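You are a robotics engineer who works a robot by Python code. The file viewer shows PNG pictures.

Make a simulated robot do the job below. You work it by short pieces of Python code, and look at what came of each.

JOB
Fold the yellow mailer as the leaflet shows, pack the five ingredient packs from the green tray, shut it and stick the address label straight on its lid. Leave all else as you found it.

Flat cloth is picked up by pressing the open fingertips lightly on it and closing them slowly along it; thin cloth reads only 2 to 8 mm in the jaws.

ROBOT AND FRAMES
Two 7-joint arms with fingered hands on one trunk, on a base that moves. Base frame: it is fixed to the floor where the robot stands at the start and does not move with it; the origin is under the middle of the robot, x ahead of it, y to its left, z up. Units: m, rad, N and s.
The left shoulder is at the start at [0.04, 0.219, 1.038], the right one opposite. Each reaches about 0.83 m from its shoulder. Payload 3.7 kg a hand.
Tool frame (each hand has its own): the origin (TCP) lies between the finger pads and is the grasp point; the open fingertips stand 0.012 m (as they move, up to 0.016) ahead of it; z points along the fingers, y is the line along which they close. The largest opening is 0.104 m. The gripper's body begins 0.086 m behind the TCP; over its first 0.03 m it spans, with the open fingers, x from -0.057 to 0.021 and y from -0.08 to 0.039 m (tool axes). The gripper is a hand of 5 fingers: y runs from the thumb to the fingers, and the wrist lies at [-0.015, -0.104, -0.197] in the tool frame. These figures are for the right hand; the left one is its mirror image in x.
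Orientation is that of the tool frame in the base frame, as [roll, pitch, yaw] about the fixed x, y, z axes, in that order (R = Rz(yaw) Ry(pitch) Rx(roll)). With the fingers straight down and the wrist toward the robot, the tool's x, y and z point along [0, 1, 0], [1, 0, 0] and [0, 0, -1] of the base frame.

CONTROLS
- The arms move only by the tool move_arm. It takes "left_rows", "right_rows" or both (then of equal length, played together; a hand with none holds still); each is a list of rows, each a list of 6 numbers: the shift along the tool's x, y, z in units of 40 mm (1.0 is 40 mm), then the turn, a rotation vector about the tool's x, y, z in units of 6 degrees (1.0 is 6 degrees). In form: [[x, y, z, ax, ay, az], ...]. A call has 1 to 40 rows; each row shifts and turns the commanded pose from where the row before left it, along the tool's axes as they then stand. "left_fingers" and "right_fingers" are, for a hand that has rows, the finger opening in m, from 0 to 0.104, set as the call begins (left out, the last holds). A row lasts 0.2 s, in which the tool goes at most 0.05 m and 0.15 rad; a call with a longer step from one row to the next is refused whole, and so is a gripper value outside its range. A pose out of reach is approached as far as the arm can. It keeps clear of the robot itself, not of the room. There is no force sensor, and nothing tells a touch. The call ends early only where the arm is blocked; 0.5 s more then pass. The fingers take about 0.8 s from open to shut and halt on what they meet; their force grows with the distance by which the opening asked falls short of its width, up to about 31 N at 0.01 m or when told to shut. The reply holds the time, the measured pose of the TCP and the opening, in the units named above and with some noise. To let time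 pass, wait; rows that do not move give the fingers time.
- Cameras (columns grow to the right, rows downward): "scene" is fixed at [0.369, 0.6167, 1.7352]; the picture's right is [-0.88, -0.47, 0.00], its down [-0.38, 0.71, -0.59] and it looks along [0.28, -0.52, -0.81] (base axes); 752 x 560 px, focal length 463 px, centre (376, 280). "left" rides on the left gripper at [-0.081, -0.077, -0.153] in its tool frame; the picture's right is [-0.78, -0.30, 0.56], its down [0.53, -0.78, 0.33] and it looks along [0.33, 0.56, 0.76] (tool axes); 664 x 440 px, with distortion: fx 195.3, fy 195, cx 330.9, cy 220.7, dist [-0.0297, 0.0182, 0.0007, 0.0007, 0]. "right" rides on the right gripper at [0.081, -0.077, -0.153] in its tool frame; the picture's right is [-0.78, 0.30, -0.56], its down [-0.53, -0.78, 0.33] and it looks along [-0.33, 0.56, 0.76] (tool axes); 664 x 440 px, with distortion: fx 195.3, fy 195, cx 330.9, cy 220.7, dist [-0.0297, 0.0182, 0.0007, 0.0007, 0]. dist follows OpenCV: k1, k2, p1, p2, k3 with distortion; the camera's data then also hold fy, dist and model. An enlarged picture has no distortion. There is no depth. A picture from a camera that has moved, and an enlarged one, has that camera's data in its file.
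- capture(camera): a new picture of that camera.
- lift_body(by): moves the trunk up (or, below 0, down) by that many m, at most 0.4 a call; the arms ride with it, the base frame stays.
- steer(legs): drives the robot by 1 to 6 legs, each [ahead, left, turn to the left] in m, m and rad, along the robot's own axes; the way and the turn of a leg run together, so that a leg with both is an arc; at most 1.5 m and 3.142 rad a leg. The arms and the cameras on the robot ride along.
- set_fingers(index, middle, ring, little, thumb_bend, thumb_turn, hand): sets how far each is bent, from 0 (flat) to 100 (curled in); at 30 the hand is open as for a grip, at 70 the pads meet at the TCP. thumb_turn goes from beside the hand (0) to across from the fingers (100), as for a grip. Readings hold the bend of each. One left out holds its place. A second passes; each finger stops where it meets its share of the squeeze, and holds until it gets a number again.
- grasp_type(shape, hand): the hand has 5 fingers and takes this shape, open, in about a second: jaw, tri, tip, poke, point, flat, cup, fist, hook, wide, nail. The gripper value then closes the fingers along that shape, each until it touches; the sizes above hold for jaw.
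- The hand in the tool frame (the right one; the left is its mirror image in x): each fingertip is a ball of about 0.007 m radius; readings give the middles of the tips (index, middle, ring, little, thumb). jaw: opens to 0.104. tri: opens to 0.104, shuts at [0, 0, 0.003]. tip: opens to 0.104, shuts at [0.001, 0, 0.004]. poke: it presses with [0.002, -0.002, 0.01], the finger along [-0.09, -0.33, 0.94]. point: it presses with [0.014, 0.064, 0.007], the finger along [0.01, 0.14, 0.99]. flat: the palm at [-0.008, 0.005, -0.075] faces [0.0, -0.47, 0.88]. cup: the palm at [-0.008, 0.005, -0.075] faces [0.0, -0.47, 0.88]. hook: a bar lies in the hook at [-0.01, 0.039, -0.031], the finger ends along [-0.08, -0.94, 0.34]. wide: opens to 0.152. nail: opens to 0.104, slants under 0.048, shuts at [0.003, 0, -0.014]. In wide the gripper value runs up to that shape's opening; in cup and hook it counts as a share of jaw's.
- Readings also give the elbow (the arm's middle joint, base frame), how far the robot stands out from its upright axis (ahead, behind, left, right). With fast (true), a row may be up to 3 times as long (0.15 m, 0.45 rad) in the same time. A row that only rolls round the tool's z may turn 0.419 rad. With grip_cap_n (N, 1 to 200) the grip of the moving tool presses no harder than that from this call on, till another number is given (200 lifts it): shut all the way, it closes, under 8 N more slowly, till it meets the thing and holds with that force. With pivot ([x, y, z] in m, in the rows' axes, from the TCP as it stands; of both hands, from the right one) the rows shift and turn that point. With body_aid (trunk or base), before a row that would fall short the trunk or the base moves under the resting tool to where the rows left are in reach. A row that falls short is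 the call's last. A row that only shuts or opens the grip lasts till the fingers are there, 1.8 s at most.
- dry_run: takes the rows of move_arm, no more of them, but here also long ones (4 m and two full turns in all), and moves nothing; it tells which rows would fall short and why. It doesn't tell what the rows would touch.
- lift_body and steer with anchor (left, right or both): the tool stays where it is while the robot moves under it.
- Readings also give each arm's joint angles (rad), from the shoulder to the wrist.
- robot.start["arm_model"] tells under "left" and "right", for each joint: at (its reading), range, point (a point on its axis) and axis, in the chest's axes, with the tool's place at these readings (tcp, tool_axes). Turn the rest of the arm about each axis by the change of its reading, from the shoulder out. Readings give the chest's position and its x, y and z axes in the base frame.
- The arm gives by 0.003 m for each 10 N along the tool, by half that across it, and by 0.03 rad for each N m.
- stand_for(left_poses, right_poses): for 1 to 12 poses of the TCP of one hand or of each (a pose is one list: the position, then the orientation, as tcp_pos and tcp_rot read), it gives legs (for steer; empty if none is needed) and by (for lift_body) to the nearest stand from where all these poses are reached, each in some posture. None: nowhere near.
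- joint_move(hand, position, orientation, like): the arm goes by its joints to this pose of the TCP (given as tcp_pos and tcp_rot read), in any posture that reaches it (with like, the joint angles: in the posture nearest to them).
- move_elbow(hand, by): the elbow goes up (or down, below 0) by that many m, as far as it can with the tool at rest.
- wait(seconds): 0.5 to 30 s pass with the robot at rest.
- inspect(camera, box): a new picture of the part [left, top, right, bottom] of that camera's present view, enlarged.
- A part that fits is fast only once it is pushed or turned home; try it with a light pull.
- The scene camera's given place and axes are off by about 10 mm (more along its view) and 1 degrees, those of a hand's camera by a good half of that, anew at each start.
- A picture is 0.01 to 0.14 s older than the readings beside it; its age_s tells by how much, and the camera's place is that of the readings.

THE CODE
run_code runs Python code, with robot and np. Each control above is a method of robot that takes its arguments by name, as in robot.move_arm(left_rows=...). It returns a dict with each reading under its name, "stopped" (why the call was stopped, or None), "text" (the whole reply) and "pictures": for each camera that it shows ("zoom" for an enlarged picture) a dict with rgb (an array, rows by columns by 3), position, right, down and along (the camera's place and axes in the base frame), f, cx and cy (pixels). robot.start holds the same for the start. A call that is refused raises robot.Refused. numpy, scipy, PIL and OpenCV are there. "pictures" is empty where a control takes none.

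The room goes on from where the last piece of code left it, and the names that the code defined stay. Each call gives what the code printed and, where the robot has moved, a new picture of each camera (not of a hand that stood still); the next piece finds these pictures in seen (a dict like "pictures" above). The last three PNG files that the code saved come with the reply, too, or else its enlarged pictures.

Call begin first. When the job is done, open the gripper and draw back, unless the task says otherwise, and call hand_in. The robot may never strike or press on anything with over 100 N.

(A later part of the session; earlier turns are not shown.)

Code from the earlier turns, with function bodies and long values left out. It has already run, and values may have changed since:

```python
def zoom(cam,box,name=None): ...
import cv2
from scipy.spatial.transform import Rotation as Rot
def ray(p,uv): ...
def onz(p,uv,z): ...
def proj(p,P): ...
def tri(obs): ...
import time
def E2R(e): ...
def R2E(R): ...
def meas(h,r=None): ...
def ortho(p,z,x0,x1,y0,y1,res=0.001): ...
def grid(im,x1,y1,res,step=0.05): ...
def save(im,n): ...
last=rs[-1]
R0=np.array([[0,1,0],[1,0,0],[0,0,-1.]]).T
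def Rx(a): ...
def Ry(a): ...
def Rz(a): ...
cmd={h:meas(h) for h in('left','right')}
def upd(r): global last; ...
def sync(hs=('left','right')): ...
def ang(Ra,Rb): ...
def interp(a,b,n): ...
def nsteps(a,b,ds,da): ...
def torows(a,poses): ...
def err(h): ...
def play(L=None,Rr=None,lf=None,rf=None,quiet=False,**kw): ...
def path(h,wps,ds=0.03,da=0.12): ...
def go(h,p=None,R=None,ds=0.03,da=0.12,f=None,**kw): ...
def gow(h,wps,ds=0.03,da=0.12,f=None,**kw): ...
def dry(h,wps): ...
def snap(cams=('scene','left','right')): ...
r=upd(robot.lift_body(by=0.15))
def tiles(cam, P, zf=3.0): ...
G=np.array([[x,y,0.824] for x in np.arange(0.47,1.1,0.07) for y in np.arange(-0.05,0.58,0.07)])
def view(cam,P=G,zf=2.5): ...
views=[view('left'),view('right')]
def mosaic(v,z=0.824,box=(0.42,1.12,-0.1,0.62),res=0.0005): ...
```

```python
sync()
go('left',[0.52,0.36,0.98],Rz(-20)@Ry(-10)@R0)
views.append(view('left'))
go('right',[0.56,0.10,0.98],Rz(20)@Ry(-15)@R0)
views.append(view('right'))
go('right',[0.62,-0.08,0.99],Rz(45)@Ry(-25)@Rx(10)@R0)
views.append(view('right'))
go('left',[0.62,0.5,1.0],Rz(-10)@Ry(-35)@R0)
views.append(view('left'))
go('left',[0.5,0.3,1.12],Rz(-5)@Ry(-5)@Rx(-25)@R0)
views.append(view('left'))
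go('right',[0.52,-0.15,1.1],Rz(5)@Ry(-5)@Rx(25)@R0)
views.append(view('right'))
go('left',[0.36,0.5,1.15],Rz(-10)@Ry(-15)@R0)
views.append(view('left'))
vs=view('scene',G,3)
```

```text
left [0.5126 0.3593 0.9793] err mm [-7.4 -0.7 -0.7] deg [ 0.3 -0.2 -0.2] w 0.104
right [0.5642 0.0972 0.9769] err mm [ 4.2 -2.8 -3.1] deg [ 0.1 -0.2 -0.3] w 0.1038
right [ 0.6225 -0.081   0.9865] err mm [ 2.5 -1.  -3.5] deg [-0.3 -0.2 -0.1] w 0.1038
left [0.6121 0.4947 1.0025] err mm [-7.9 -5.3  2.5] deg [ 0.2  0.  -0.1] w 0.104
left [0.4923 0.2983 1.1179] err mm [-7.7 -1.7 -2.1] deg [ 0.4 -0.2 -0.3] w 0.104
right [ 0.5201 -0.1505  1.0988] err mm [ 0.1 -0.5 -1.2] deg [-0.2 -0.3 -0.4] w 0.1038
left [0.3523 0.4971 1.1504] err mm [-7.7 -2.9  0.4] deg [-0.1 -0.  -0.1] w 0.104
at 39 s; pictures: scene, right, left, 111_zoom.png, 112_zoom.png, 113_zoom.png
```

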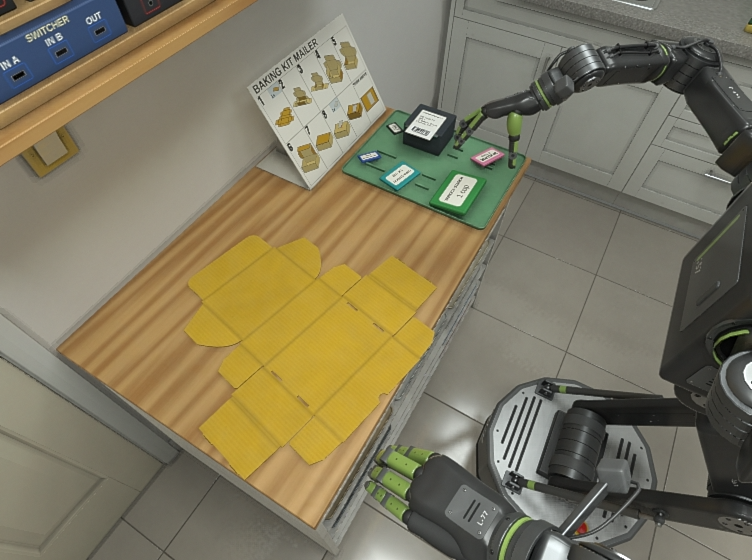

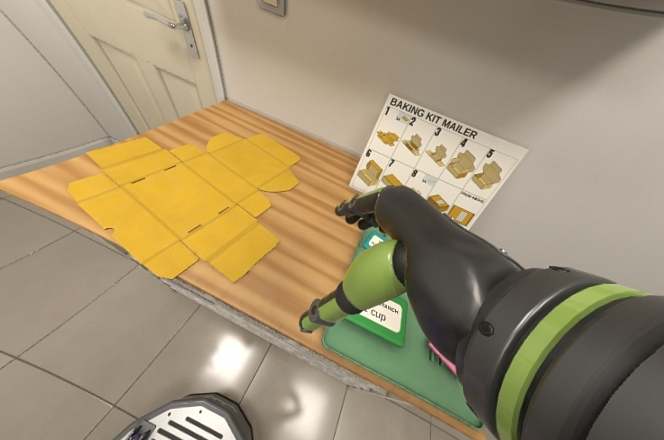

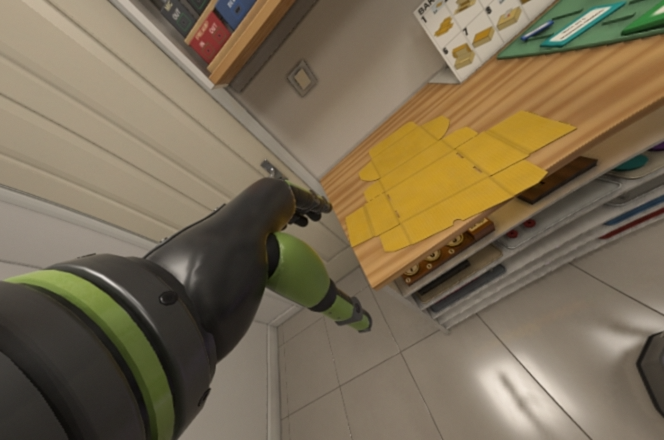

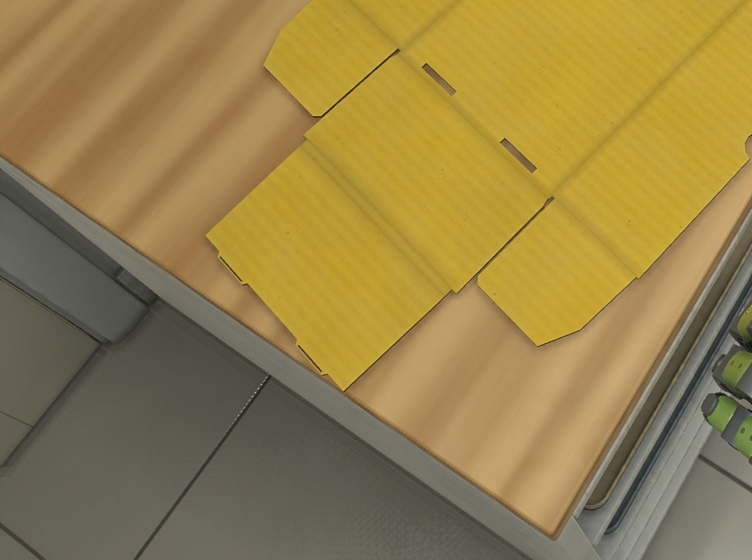

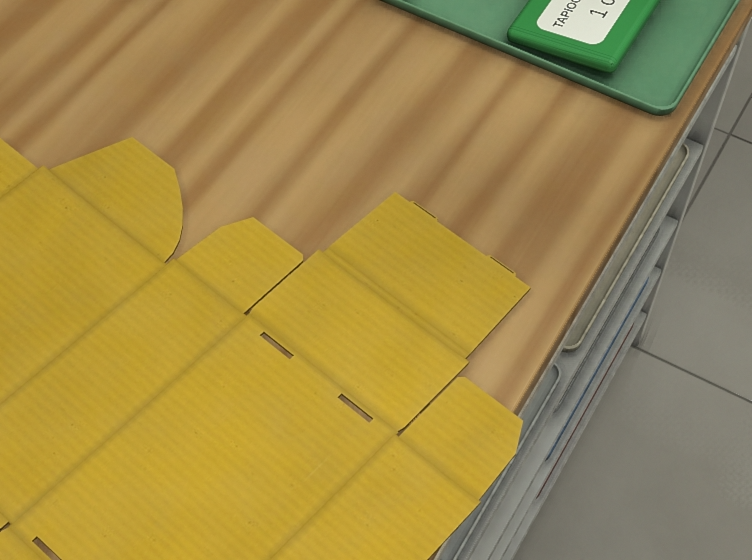

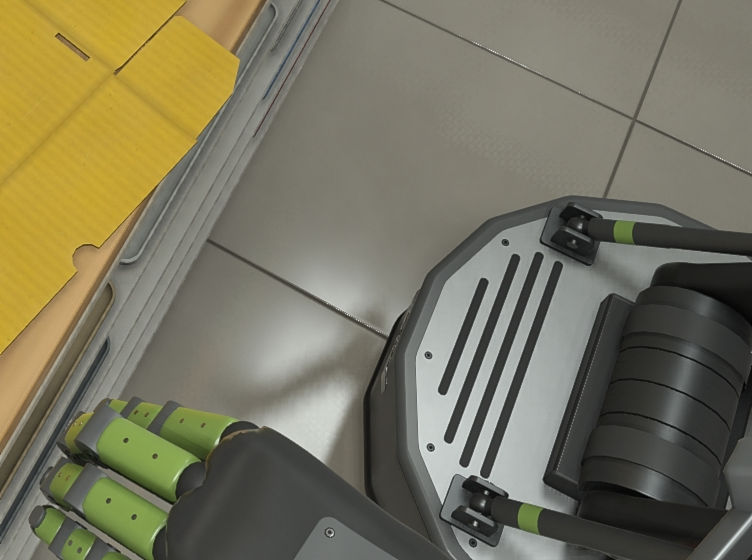

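```python
sync()
from scipy.optimize import least_squares
def b2w(c,r): return np.array([1.12-r*0.0005,0.62-c*0.0005,0.824])
FB=[(171,663),(391,576),(471,320),(622,292),(1043,393),(1165,487),(1120,749),(1274,924),(1213,1195),(1116,872),(1048,1170),(995,1283),(493,799),(456,955),(931,904),(894,1059),(690,165),(1045,255),(112,933),(269,1111),(624,1218)]
F0=np.array([b2w(*f) for f in FB])
def yel(im):
    im=im.astype(np.float32)+1
    q=im[...,2]/im[...,0]; m=np.clip((0.40-q)/0.10,0,1)
    v=im[...,0]; ref=np.median(v[m>0.9]) if (m>0.9).sum()>20 else 200
    return (m*np.clip((v/ref-0.5)/0.25,0,1)).astype(np.float32)
CAL={'left':np.zeros(6),'right':np.zeros(6),'scene':np.zeros(6)}
def corr(p,cam,c=None):
    c=CAL[cam] if c is None else c
    q=dict(p);M=np.stack([p['right'],p['down'],p['along']],1)
    M=Rot.from_matrix(M).as_matrix()
    q['position']=p['position']+M@c[:3];M2=M@Rot.from_rotvec(c[3:]).as_matrix()
    q['right'],q['down'],q['along']=M2.T
    return q
def besttile(v,X):
    best=None
    for t in v['tiles']:
        tc=corr(t,v['cam'])
        if (X-tc['position'])@tc['along']<0.03: continue
        uv=proj(tc,X)[0];H,W=t['rgb'].shape[:2];m=min(uv[0],uv[1],W-uv[0],H-uv[1])
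        if best is None or m>best[0]: best=(m,t,tc)
    return best
def patch(tc,X,h,res=0.00025): return ortho(tc,X[2],X[0]-h,X[0]+h,X[1]-h,X[1]+h,res)
allv=views+[vs]
refv=[3]*18+[2]*3
refs=[]
for i,X in enumerate(F0):
    v=views[refv[i]];Xr=X if refv[i]==3 else X+np.array([-0.0085,0.0055,0])
    refs.append(yel(patch(besttile(v,Xr)[2],Xr,0.018)))
def match(F,srch):
    obs=[]
    for j,v in enumerate(allv):
        for i,X in enumerate(F):
            b=besttile(v,X)
            if b is None or b[0]<25: continue
            s=srch*(3 if v['cam']=='scene' and srch>0.01 else 1)
            im=yel(patch(b[2],X,0.018+s))
            R_=cv2.matchTemplate(im,refs[i],cv2.TM_CCOEFF_NORMED);_,mx,_,loc=cv2.minMaxLoc(R_)
            if mx<(0.6 if 12<=i<=15 else 0.93): continue
            Y=X+np.array([s-loc[1]*0.00025,s-loc[0]*0.00025,0])
            obs.append((j,i,b[1],proj(b[2],Y)[0],mx))
    return obs
def solve(obs,F):
    def res(x):
        c={'left':x[:6],'right':x[6:12],'scene':x[12:18]};z=x[18];P=np.c_[x[19:].reshape(-1,2),np.full(len(F),z)]
        out=[]
        for j,i,t,uv,mx in obs:
            cam=allv[j]['cam'];q=corr(t,cam,c[cam]);o,d=ray(q,uv);e=P[i]-o;e=e-d*(e@d);out+=list(e/0.001)
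        out+=list(x[:3]/0.006)+list(x[3:6]/0.01)+list(x[6:9]/0.006)+list(x[9:12]/0.01)+list(x[12:15]/0.015)+list(x[15:18]/0.02)
        return np.array(out)
    x0=np.r_[CAL['left'],CAL['right'],CAL['scene'],F[0,2],F[:,:2].ravel()]
    s=least_squares(res,x0,loss='soft_l1',x_scale=0.001,max_nfev=30);x=s.x
    CAL['left'],CAL['right'],CAL['scene']=x[:6],x[6:12],x[12:18]
    r=res(x)[:-18].reshape(-1,3);n=np.linalg.norm(r,axis=1)
    print(len(obs),'median',np.median(n),'z',x[18]);print([(j,sum(1 for o in obs if o[0]==j),round(float(np.median([n[k] for k,o in enumerate(obs) if o[0]==j] or [0])),2)) for j in range(len(allv))])
    return np.c_[x[19:].reshape(-1,2),np.full(len(F),x[18])]
t=time.time()
F=solve(match(F0,0.014),F0);print(CAL,time.time()-t)
F=solve(match(F,0.005),F);print(CAL)
```

```text
219 median 0.9713672079765233 z 0.8232299861332352
[(0, 20, 1.42), (1, 21, 0.93), (2, 17, 0.83), (3, 18, 1.33), (4, 17, 1.11), (5, 18, 1.02), (6, 20, 1.27), (7, 13, 0.94), (8, 13, 0.87), (9, 21, 0.37), (10, 20, 0.64), (11, 21, 1.32)]
{'left': array([-0.0051,  0.0026,  0.0017,  0.0045, -0.0021, -0.0035]), 'right': array([-0.0019, -0.0021, -0.0066, -0.0024,  0.0099, -0.002 ]), 'scene': array([ 0.0125,  0.0122,  0.0009, -0.019 , -0.0044, -0.01  ])} 66.09732556343079
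214 median 0.8860801478686213 z 0.8230702340215005
[(0, 18, 1.29), (1, 21, 0.85), (2, 17, 0.82), (3, 18, 1.34), (4, 17, 1.18), (5, 16, 0.9), (6, 20, 1.12), (7, 13, 0.91), (8, 13, 0.71), (9, 21, 0.31), (10, 19, 0.74), (11, 21, 0.48)]
{'left': array([-0.0054,  0.0026,  0.0017,  0.0046, -0.0016, -0.0034]), 'right': array([-0.0017, -0.0017, -0.0064, -0.0018,  0.0097, -0.0015]), 'scene': array([ 0.0136,  0.0099, -0.0027, -0.0219, -0.0043, -0.0077])}
at 39 s; pictures: none, as the robot has not moved
```

```python
print(F)
c=F[12:16].mean(0); u=(F[14]+F[15]-F[12]-F[13]); th=np.degrees(np.arctan2(u[1],u[0]))+90
print(c,th,np.linalg.norm(u)/2)
def orthoF(p,O,ex,ey,x0,x1,y0,y1,res):
    xs=np.arange(x1,x0,-res);ys=np.arange(y1,y0,-res)
    X,Y=np.meshgrid(xs,ys,indexing='ij')
    P=O+X.reshape(-1,1)*ex+Y.reshape(-1,1)*ey
    uv=proj(p,P).astype(np.float32);uv[((P-p['position'])@p['along'])<0.01]=-10
    H,W=p['rgb'].shape[:2]
    m=((uv[:,0]>3)&(uv[:,0]<W-4)&(uv[:,1]>3)&(uv[:,1]<H-4)).reshape(X.shape)
    return cv2.remap(p['rgb'],uv[:,0].reshape(X.shape),uv[:,1].reshape(X.shape),cv2.INTER_CUBIC),m
def mosF(v,O,th,x0,x1,y0,y1,res):
    ex,ey=Rz(th)[:,0],Rz(th)[:,1]
    im,_=orthoF(corr(v['full'],v['cam']),O,ex,ey,x0,x1,y0,y1,res)
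    for t in v['tiles']:
        o,m=orthoF(corr(t,v['cam']),O,ex,ey,x0,x1,y0,y1,res);im[m]=o[m]
    return im
im=mosF(vs,c,th,-0.18,0.40,-0.31,0.31,0.0005);save(im,'a.png')
im=mosF(views[5],c,th,-0.18,0.40,-0.31,0.31,0.0005);save(im,'b.png')
print(((F-c)@Rz(th))*1000)
```

```text
[[ 0.7902  0.5405  0.8231]
 [ 0.834   0.43    0.8231]
 [ 0.9644  0.3895  0.8231]
 [ 0.9799  0.3129  0.8231]
 [ 0.9289  0.1002  0.8231]
 [ 0.8811  0.0377  0.8231]
 [ 0.747   0.0608  0.8231]
 [ 0.6575 -0.0173  0.8231]
 [ 0.5196  0.0139  0.8231]
 [ 0.6841  0.0629  0.8231]
 [ 0.5327  0.0979  0.8231]
 [ 0.4759  0.1246  0.8231]
 [ 0.7211  0.3781  0.8231]
 [ 0.6424  0.3966  0.8231]
 [ 0.6682  0.1565  0.8231]
 [ 0.5894  0.1753  0.8231]
 [ 1.0441  0.2784  0.8231]
 [ 0.9995  0.098   0.8231]
 [ 0.6526  0.5713  0.8231]
 [ 0.5627  0.4921  0.8231]
 [ 0.5088  0.3132  0.8231]]
[0.6553 0.2766 0.8231] -13.444306191707753 0.2276773828944988
[[  69.8573  288.0085    0.    ]
 [ 138.204   190.7454    0.    ]
 [ 274.4357  181.6269    0.    ]
 [ 307.2866  110.7385    0.    ]
 [ 307.1538 -107.9546    0.    ]
 [ 275.2215 -179.85      0.    ]
 [ 139.3719 -188.6233    0.    ]
 [  70.5513 -285.3367    0.    ]
 [ -70.8959 -287.0618    0.    ]
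 [  77.7198 -201.1444    0.    ]
 [ -77.6233 -202.3125    0.    ]
 [-139.0747 -189.5468    0.    ]
 [  40.4461  113.9995    0.    ]
 [ -40.4461  113.6779    0.    ]
 [  40.4657 -113.8047    0.    ]
 [ -40.4657 -113.8727    0.    ]
 [ 377.7748   92.1661    0.    ]
 [ 376.3201  -93.721     0.    ]
 [ -71.0913  286.0267    0.    ]
 [-140.147   188.0664    0.    ]
 [-150.9595    1.5283    0.    ]]
at 39 s; pictures: a.png, b.png
```

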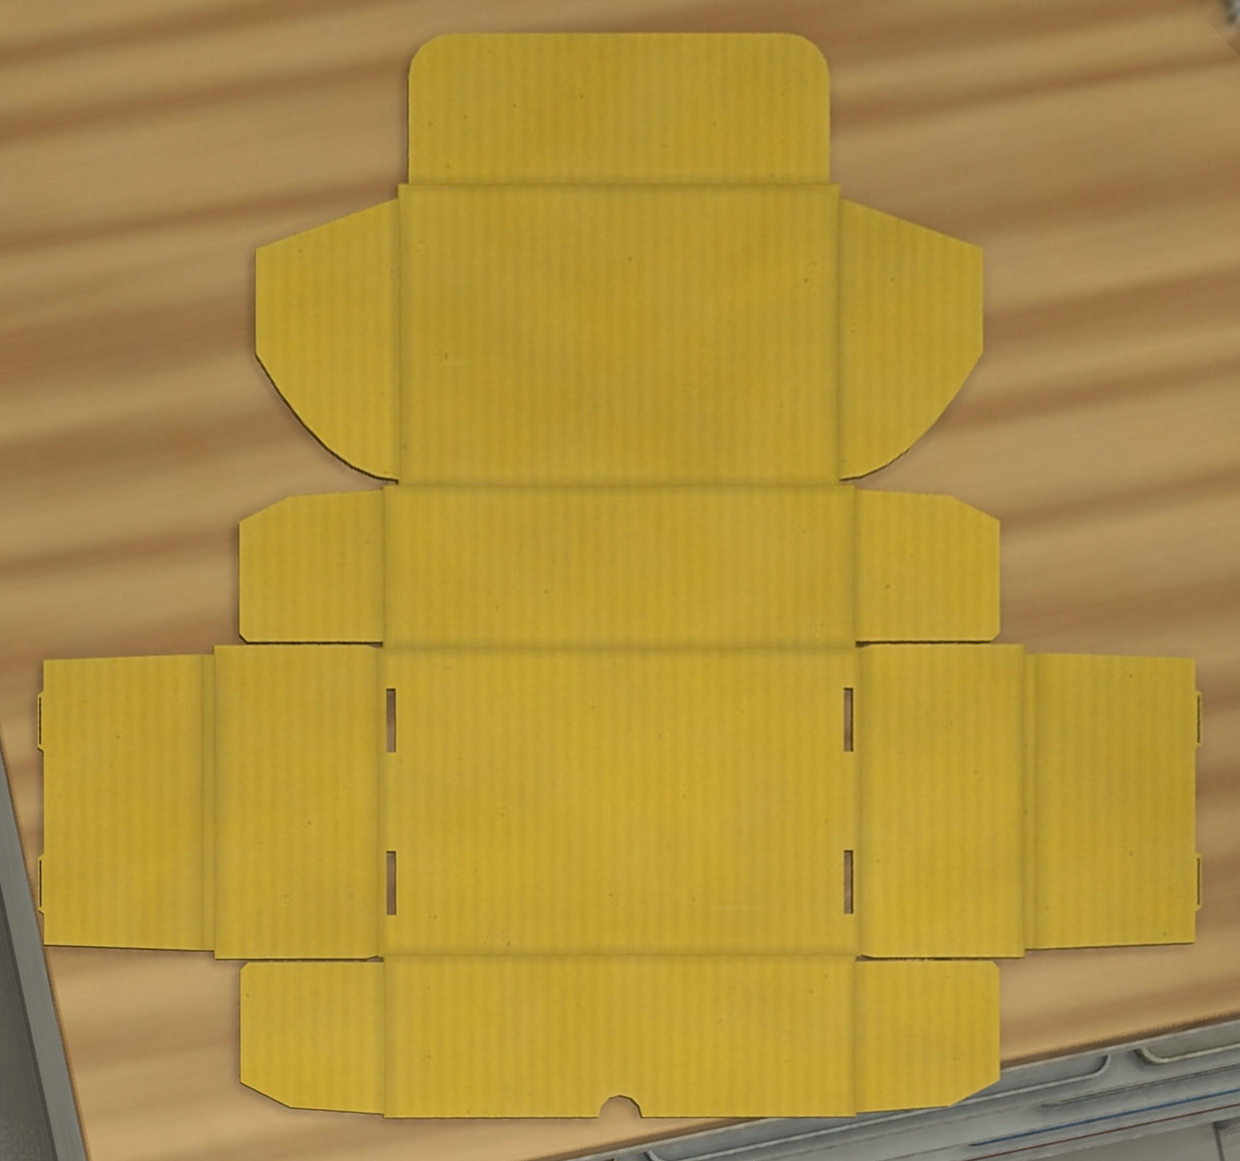

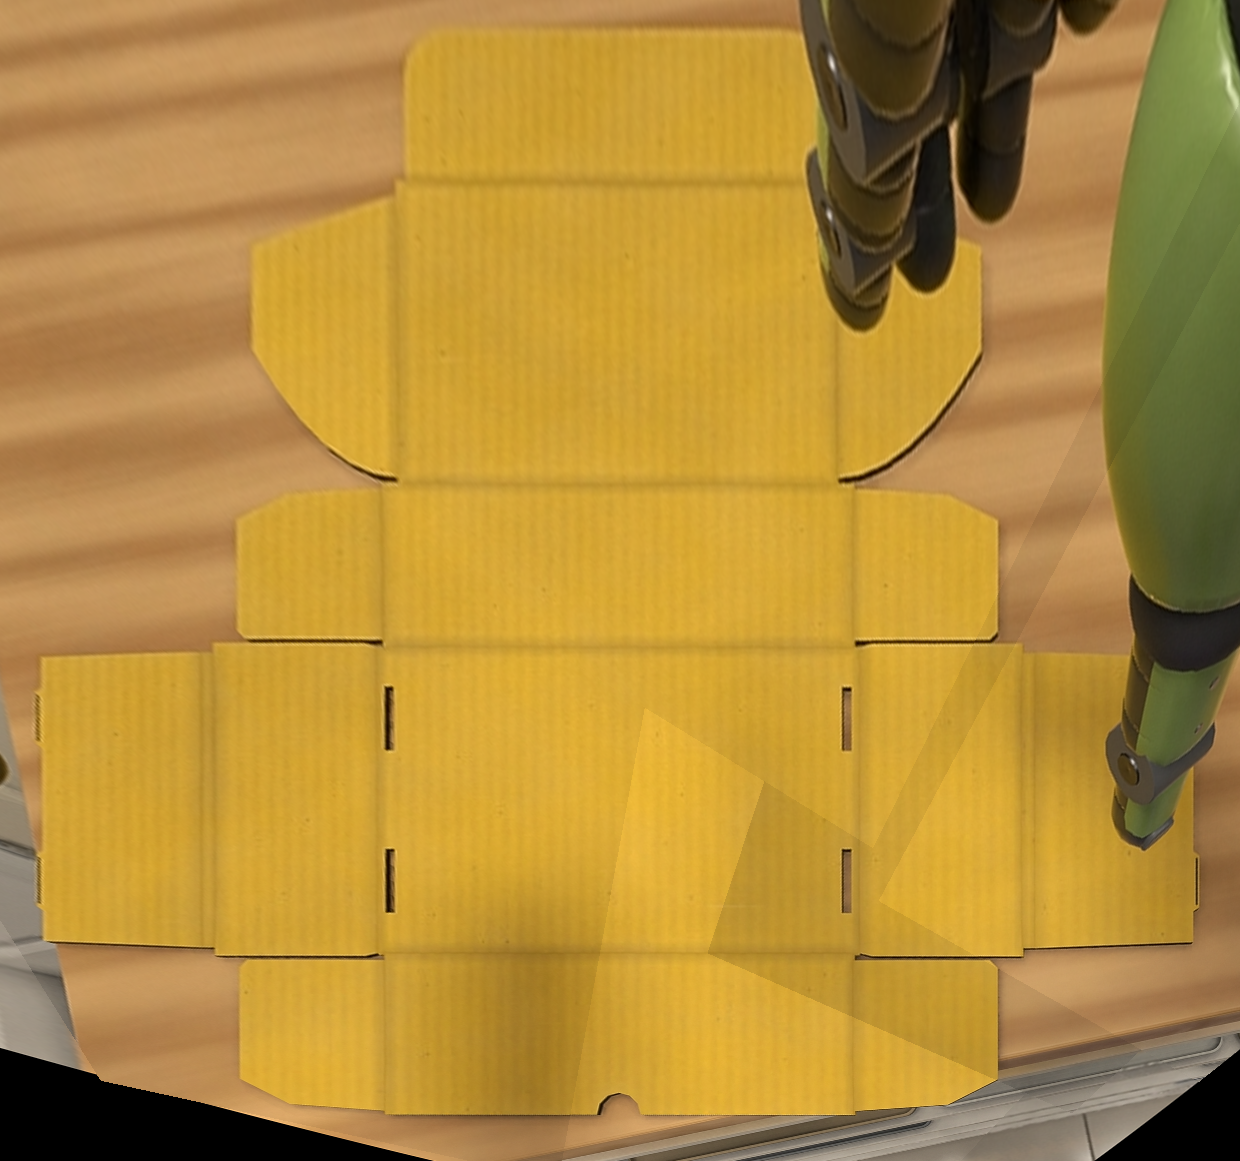

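```python
c0,th0=c.copy(),th
def cap(cam): return corr(robot.capture(camera=cam)['pictures'][cam],cam)
def look(cam,X,rad,name=None,full=None):
    p=full or cap(cam);X=np.array(X,float);H,W=p['rgb'].shape[:2]
    pts=[X+rad*np.array(d) for d in [p['right'],-p['right'],p['down'],-p['down']]]
    uv=proj(p,pts);x0,y0=uv.min(0);x1,y1=uv.max(0);w=max(x1-x0,(y1-y0)*W/H,W/6.5);w=min(w,W);h=w*H/W
    cx,cy=(x0+x1)/2,(y0+y1)/2;x0=np.clip(cx-w/2,0,W-w);y0=np.clip(cy-h/2,0,H-h)
    return corr(zoom(cam,[x0,y0,x0+w,y0+h],name),cam)
go('right',[0.55,-0.2,1.05],Rz(25)@Ry(-20)@R0)
pr=cap('right');P=np.array([0.56,0.22,1.0]);d=P+np.array([-0.03,0,0.05])-pr['position'];d/=np.linalg.norm(d)
zt=np.array([0.6,0,-0.8]);zt-=d*(zt@d);zt/=np.linalg.norm(zt);RL=np.stack([d,np.cross(zt,d),zt],1)
print(dry('left',[(P,RL)]))
go('left',P,RL)
def side(name=None):
    p,R=meas('left');z=look('right',p+R@[0,-0.01,-0.08],0.15)
    im,_=orthoF(z,p,-R[:,2],-R[:,1],-0.03,0.22,-0.13,0.15,0.0005)
    im=im.copy()
    for k in np.arange(0,0.22,0.05): r=int((0.22-k)/0.0005);cv2.line(im,(0,r),(560,r),(0,0,255),1)
    for k in np.arange(-0.1,0.15,0.05): cc=int((0.15-k)/0.0005);cv2.line(im,(cc,0),(cc,500),(0,0,255),1)
    if name: cv2.putText(im,name,(300,30),0,1,(255,0,0),2)
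    return im
ims=[];SH={}
for s in ['jaw','flat','point','poke','nail','hook']:
    upd(robot.grasp_type(shape=s,hand='left'));ims.append(side(s));SH[s]=(last['left_bend'],last['left_fingertips']);print(s,SH[s])
save(np.vstack([np.hstack(ims[:3]),np.hstack(ims[3:])]),'a.png')
```

```text
right [ 0.5512 -0.2001  1.0483] err mm [ 1.2 -0.1 -1.7] deg [0.4 0.1 0.2] w 0.1038
every row is in reach
left fingertips at the last pose, as now bent (base frame): [[0.607, 0.21, 1.033], [0.613, 0.225, 1.028], [0.617, 0.242, 1.027], [0.609, 0.264, 1.035], [0.515, 0.226, 0.962]]
left [0.5599 0.22   0.9991] err mm [-0.1  0.  -0.9] deg [ 0.4 -0.2 -0.1] w 0.104
jaw ([30.0, 30.0, 30.0, 30.0, 30.0, 97.0], [[-0.0058, 0.0575, 0.0036], [0.0114, 0.0591, 0.0037], [0.0277, 0.0601, 0.0007], [0.0436, 0.057, -0.0194], [0.0, -0.0592, 0.0022]])
flat ([2.0, 4.0, 5.0, 6.0, 32.0, 9.0], [[-0.0124, 0.0924, -0.0198], [0.0102, 0.1008, -0.0155], [0.0317, 0.0923, -0.0173], [0.0532, 0.0724, -0.0315], [-0.047, 0.0533, -0.0449]])
point ([27.0, 97.0, 96.0, 96.0, 95.0, 59.0], [[-0.0142, 0.0647, -0.0002], [0.0098, -0.0075, -0.0531], [0.025, -0.0101, -0.0556], [0.038, -0.0109, -0.0621], [-0.0177, 0.034, -0.026]])
poke ([66.0, 90.0, 91.0, 92.0, 100.0, 93.0], [[-0.0007, 0.0062, 0.0046], [0.0092, -0.0031, -0.0425], [0.0246, -0.0067, -0.0482], [0.039, -0.0095, -0.0546], [-0.0115, 0.0002, -0.0378]])
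nail ([33.0, 93.0, 95.0, 96.0, 33.0, 100.0], [[0.0003, 0.0533, 0.0036], [0.0086, -0.0028, -0.0477], [0.0257, -0.0072, -0.0553], [0.0354, -0.0079, -0.0614], [-0.0014, -0.0561, 0.0032]])
hook ([55.0, 50.0, 55.0, 64.0, 34.0, 17.0], [[-0.0081, 0.0361, -0.0141], [0.0098, 0.0381, -0.0104], [0.0277, 0.0344, -0.0153], [0.0481, 0.0248, -0.0292], [-0.0489, 0.0506, -0.0431]])
at 50 s; pictures: scene, right, left, a.png
```

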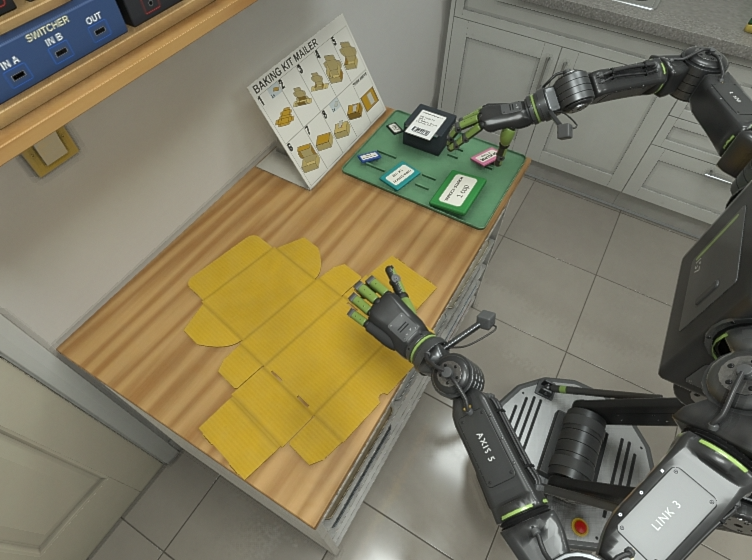

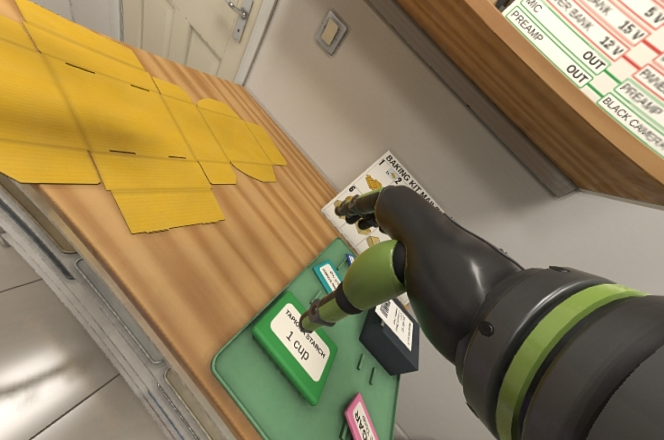

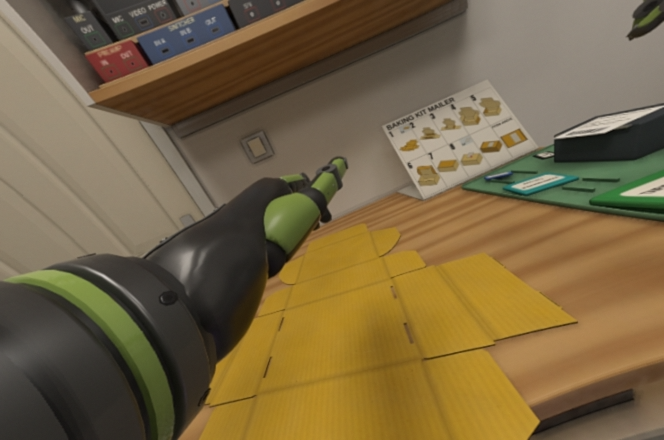

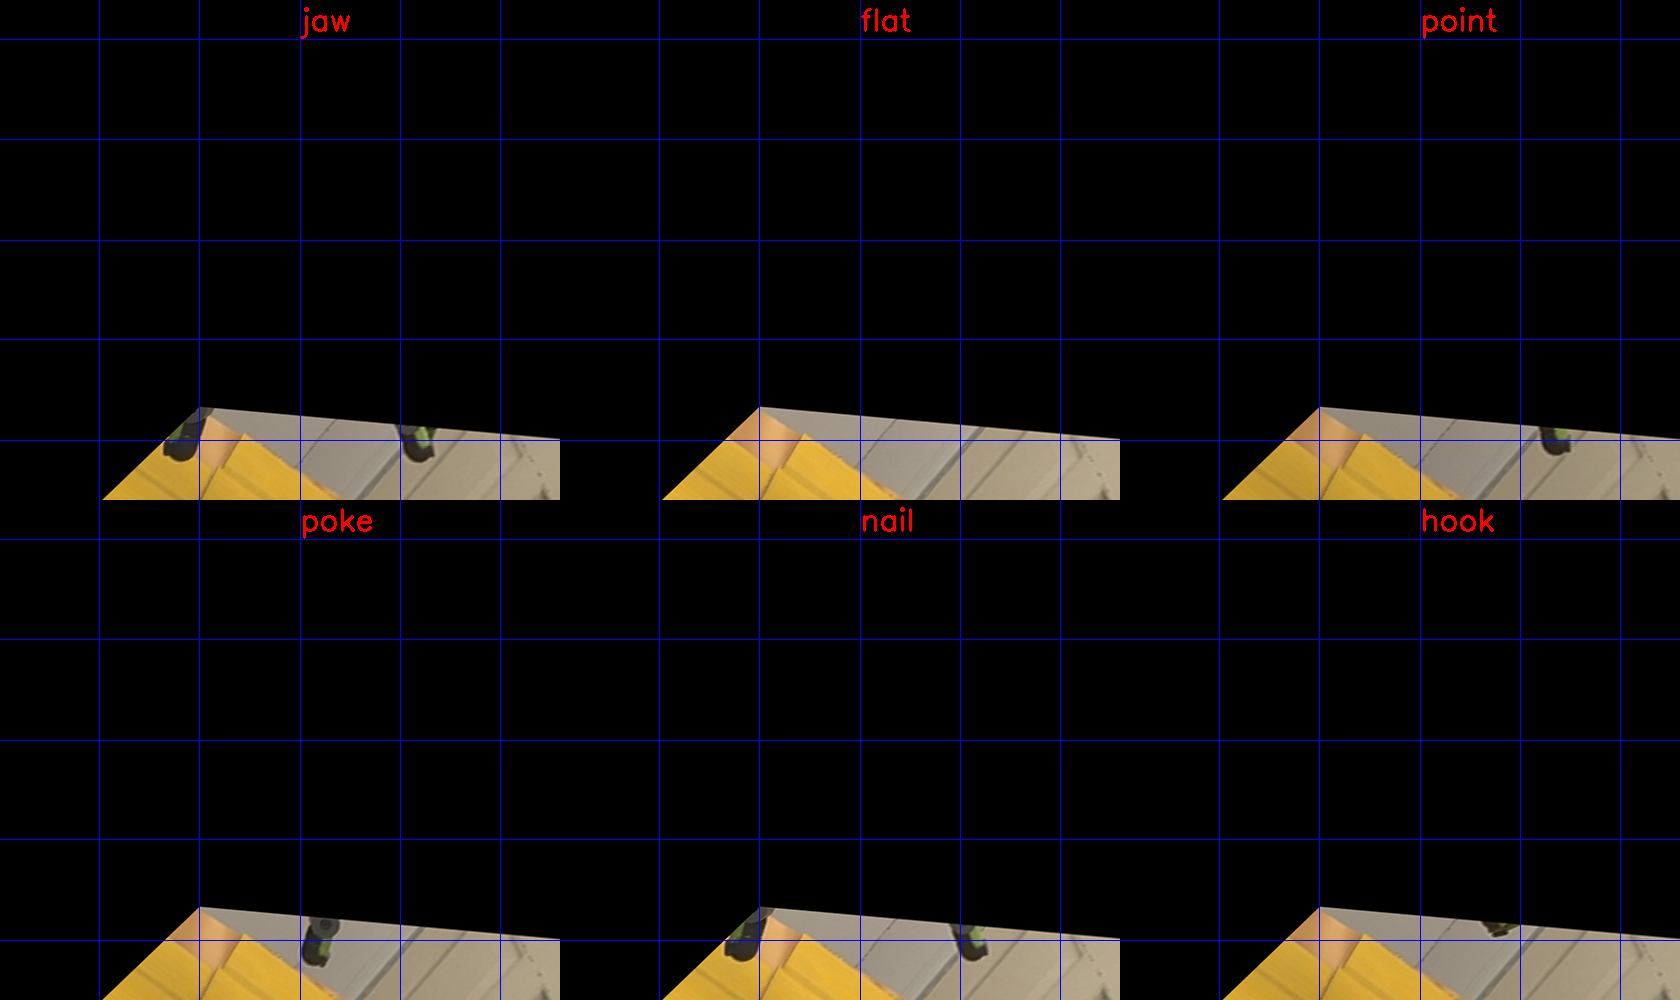

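```python
go('right',[0.52,-0.1,1.05],Rz(50)@Rx(25)@Ry(-10)@R0)
pr=cap('right');P=np.array([0.58,0.27,0.98]);d=P+np.array([-0.03,0,0.05])-pr['position'];d/=np.linalg.norm(d)
zt=np.array([0.6,0,-0.8]);zt-=d*(zt@d);zt/=np.linalg.norm(zt);RL=np.stack([d,np.cross(zt,d),zt],1)
go('left',P,RL)
ims=[]
for s in ['jaw','flat','point','poke','nail','hook']:
    upd(robot.grasp_type(shape=s,hand='left'));ims.append(side(s))
save(np.vstack([np.hstack(ims[:3]),np.hstack(ims[3:])]),'a.png')
```

```text
right [ 0.5204 -0.1001  1.0483] err mm [ 0.4 -0.1 -1.7] deg [-0.  -0.   0.2] w 0.1038
left [0.5801 0.2721 0.9801] err mm [0.1 2.1 0.1] deg [ 0.1  0.1 -0.3] w 0.0398
at 60 s; pictures: scene, right, left, a.png
```

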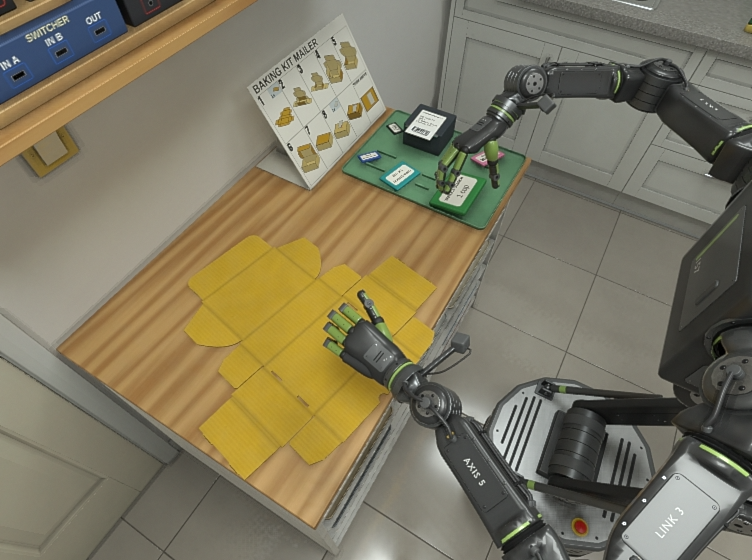

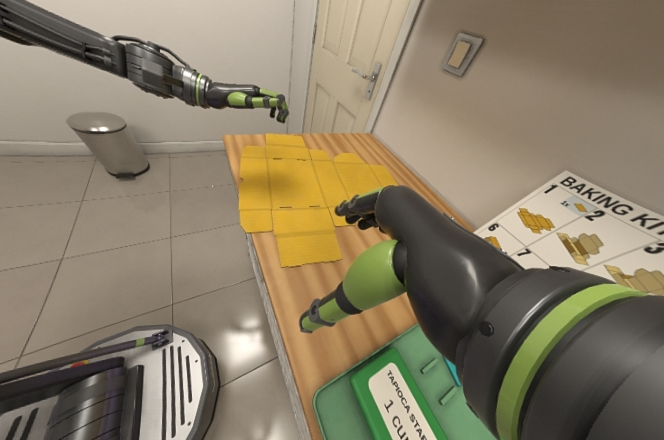

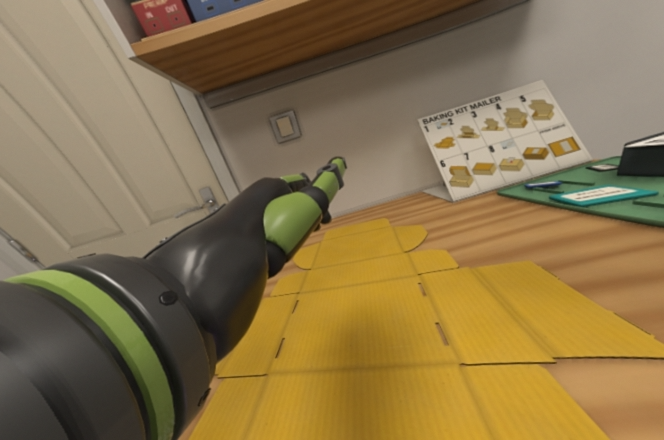

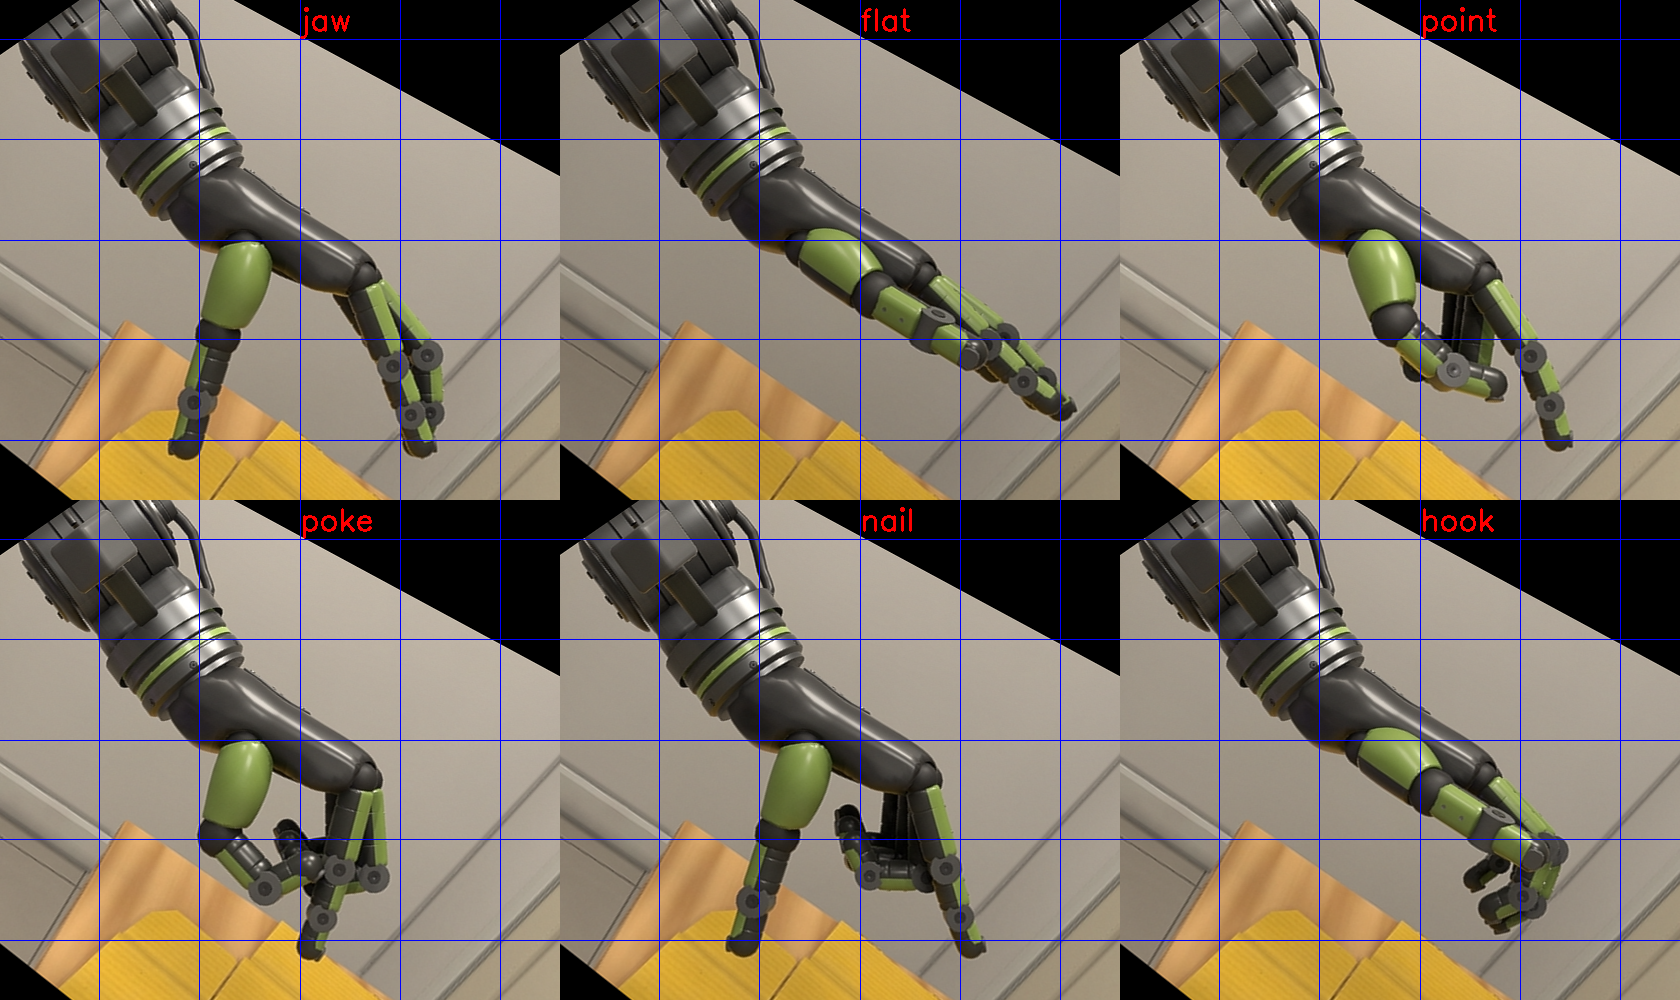

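```python
upd(robot.grasp_type(shape='flat',hand='left'))
FT={};ims=[]
for b in [0,15,30,45,60,70,85,100]:
    r=upd(robot.set_fingers(hand='left',index=b,middle=b,ring=b,little=b,thumb_bend=0,thumb_turn=0));FT[b]=np.array(r['left_fingertips']);print(b,r['left_bend'],r['left_fingertips'])
    if b in(0,45,70): ims.append(side('f%d'%b))
upd(robot.set_fingers(hand='left',index=0,middle=0,ring=0,little=0))
TT={}
for tt in [0,50,100]:
    for tb in [0,30,70,100]:
        r=upd(robot.set_fingers(hand='left',thumb_bend=tb,thumb_turn=tt));TT[tb,tt]=r['left_fingertips'][4];print(tb,tt,r['left_bend'][4:],TT[tb,tt])
        if (tb,tt) in [(0,100),(70,100),(100,0)]: ims.append(side('t%d %d'%(tb,tt)))
save(np.vstack([np.hstack(ims[:3]),np.hstack(ims[3:])]),'a.png')
```

```text
0 [0.0, 0.0, 0.0, 0.0, 33.0, 7.0] [[-0.0117, 0.0954, -0.0245], [0.0109, 0.106, -0.0195], [0.0321, 0.0982, -0.0235], [0.0554, 0.0755, -0.0345], [-0.1074, -0.0202, -0.0771]]
15 [14.0, 15.0, 15.0, 15.0, 0.0, 4.0] [[-0.0089, 0.0809, -0.0096], [0.0109, 0.0843, -0.003], [0.0292, 0.0804, -0.0082], [0.0511, 0.0679, -0.0275], [-0.1071, -0.0451, -0.0905]]
30 [31.0, 30.0, 30.0, 29.0, 0.0, 4.0] [[-0.006, 0.0568, 0.0024], [0.0115, 0.06, 0.0047], [0.0272, 0.0599, -0.0001], [0.0476, 0.0574, -0.0185], [-0.1071, -0.0451, -0.0905]]
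45 [40.0, 45.0, 45.0, 45.0, 0.0, 4.0] [[-0.0066, 0.0462, 0.0061], [0.0102, 0.0397, 0.0042], [0.0278, 0.04, 0.0002], [0.0482, 0.0408, -0.0118], [-0.1071, -0.0451, -0.0905]]
60 [60.0, 60.0, 60.0, 46.0, 0.0, 4.0] [[-0.0065, 0.0201, 0.004], [0.0121, 0.0203, 0.0046], [0.027, 0.0203, 0.0001], [0.0535, 0.037, -0.011], [-0.1071, -0.0451, -0.0905]]
70 [70.0, 70.0, 70.0, 55.0, 0.0, 4.0] [[-0.0061, 0.0075, 0.0046], [0.0112, 0.0075, 0.0037], [0.028, 0.0085, 0.0016], [0.0547, 0.022, -0.0088], [-0.1071, -0.0451, -0.0905]]
85 [77.0, 81.0, 81.0, 73.0, 0.0, 4.0] [[-0.0047, -0.0074, -0.0069], [0.01, -0.0132, -0.0187], [0.0254, -0.0144, -0.0199], [0.0454, -0.0002, -0.0144], [-0.1071, -0.0451, -0.0905]]
100 [86.0, 94.0, 93.0, 86.0, 0.0, 4.0] [[-0.0038, -0.0184, -0.0286], [0.0098, -0.0153, -0.0468], [0.0223, -0.02, -0.0503], [0.0384, -0.0222, -0.0353], [-0.1071, -0.0451, -0.0905]]
0 0 [0.0, 4.0] [-0.1069, -0.0467, -0.0904]
30 0 [35.0, 3.0] [-0.1076, -0.0296, -0.0801]
70 0 [34.0, 17.0] [-0.0916, 0.0141, -0.0606]
100 0 [99.0, 24.0] [-0.0464, 0.0425, -0.0506]
0 50 [14.0, 39.0] [-0.0806, -0.065, -0.0354]
30 50 [31.0, 51.0] [-0.071, -0.0559, -0.0211]
70 50 [32.0, 49.0] [-0.0628, -0.0166, -0.0107]
100 50 [99.0, 25.0] [-0.0343, 0.0354, -0.0356]
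0 100 [11.0, 49.0] [-0.0695, -0.0699, -0.026]
30 100 [31.0, 98.0] [-0.0028, -0.0605, 0.0029]
70 100 [32.0, 100.0] [0.0011, -0.0142, 0.0053]
100 100 [82.0, 83.0] [-0.0057, 0.0199, -0.0076]
at 86 s; pictures: scene, left, a.png
```

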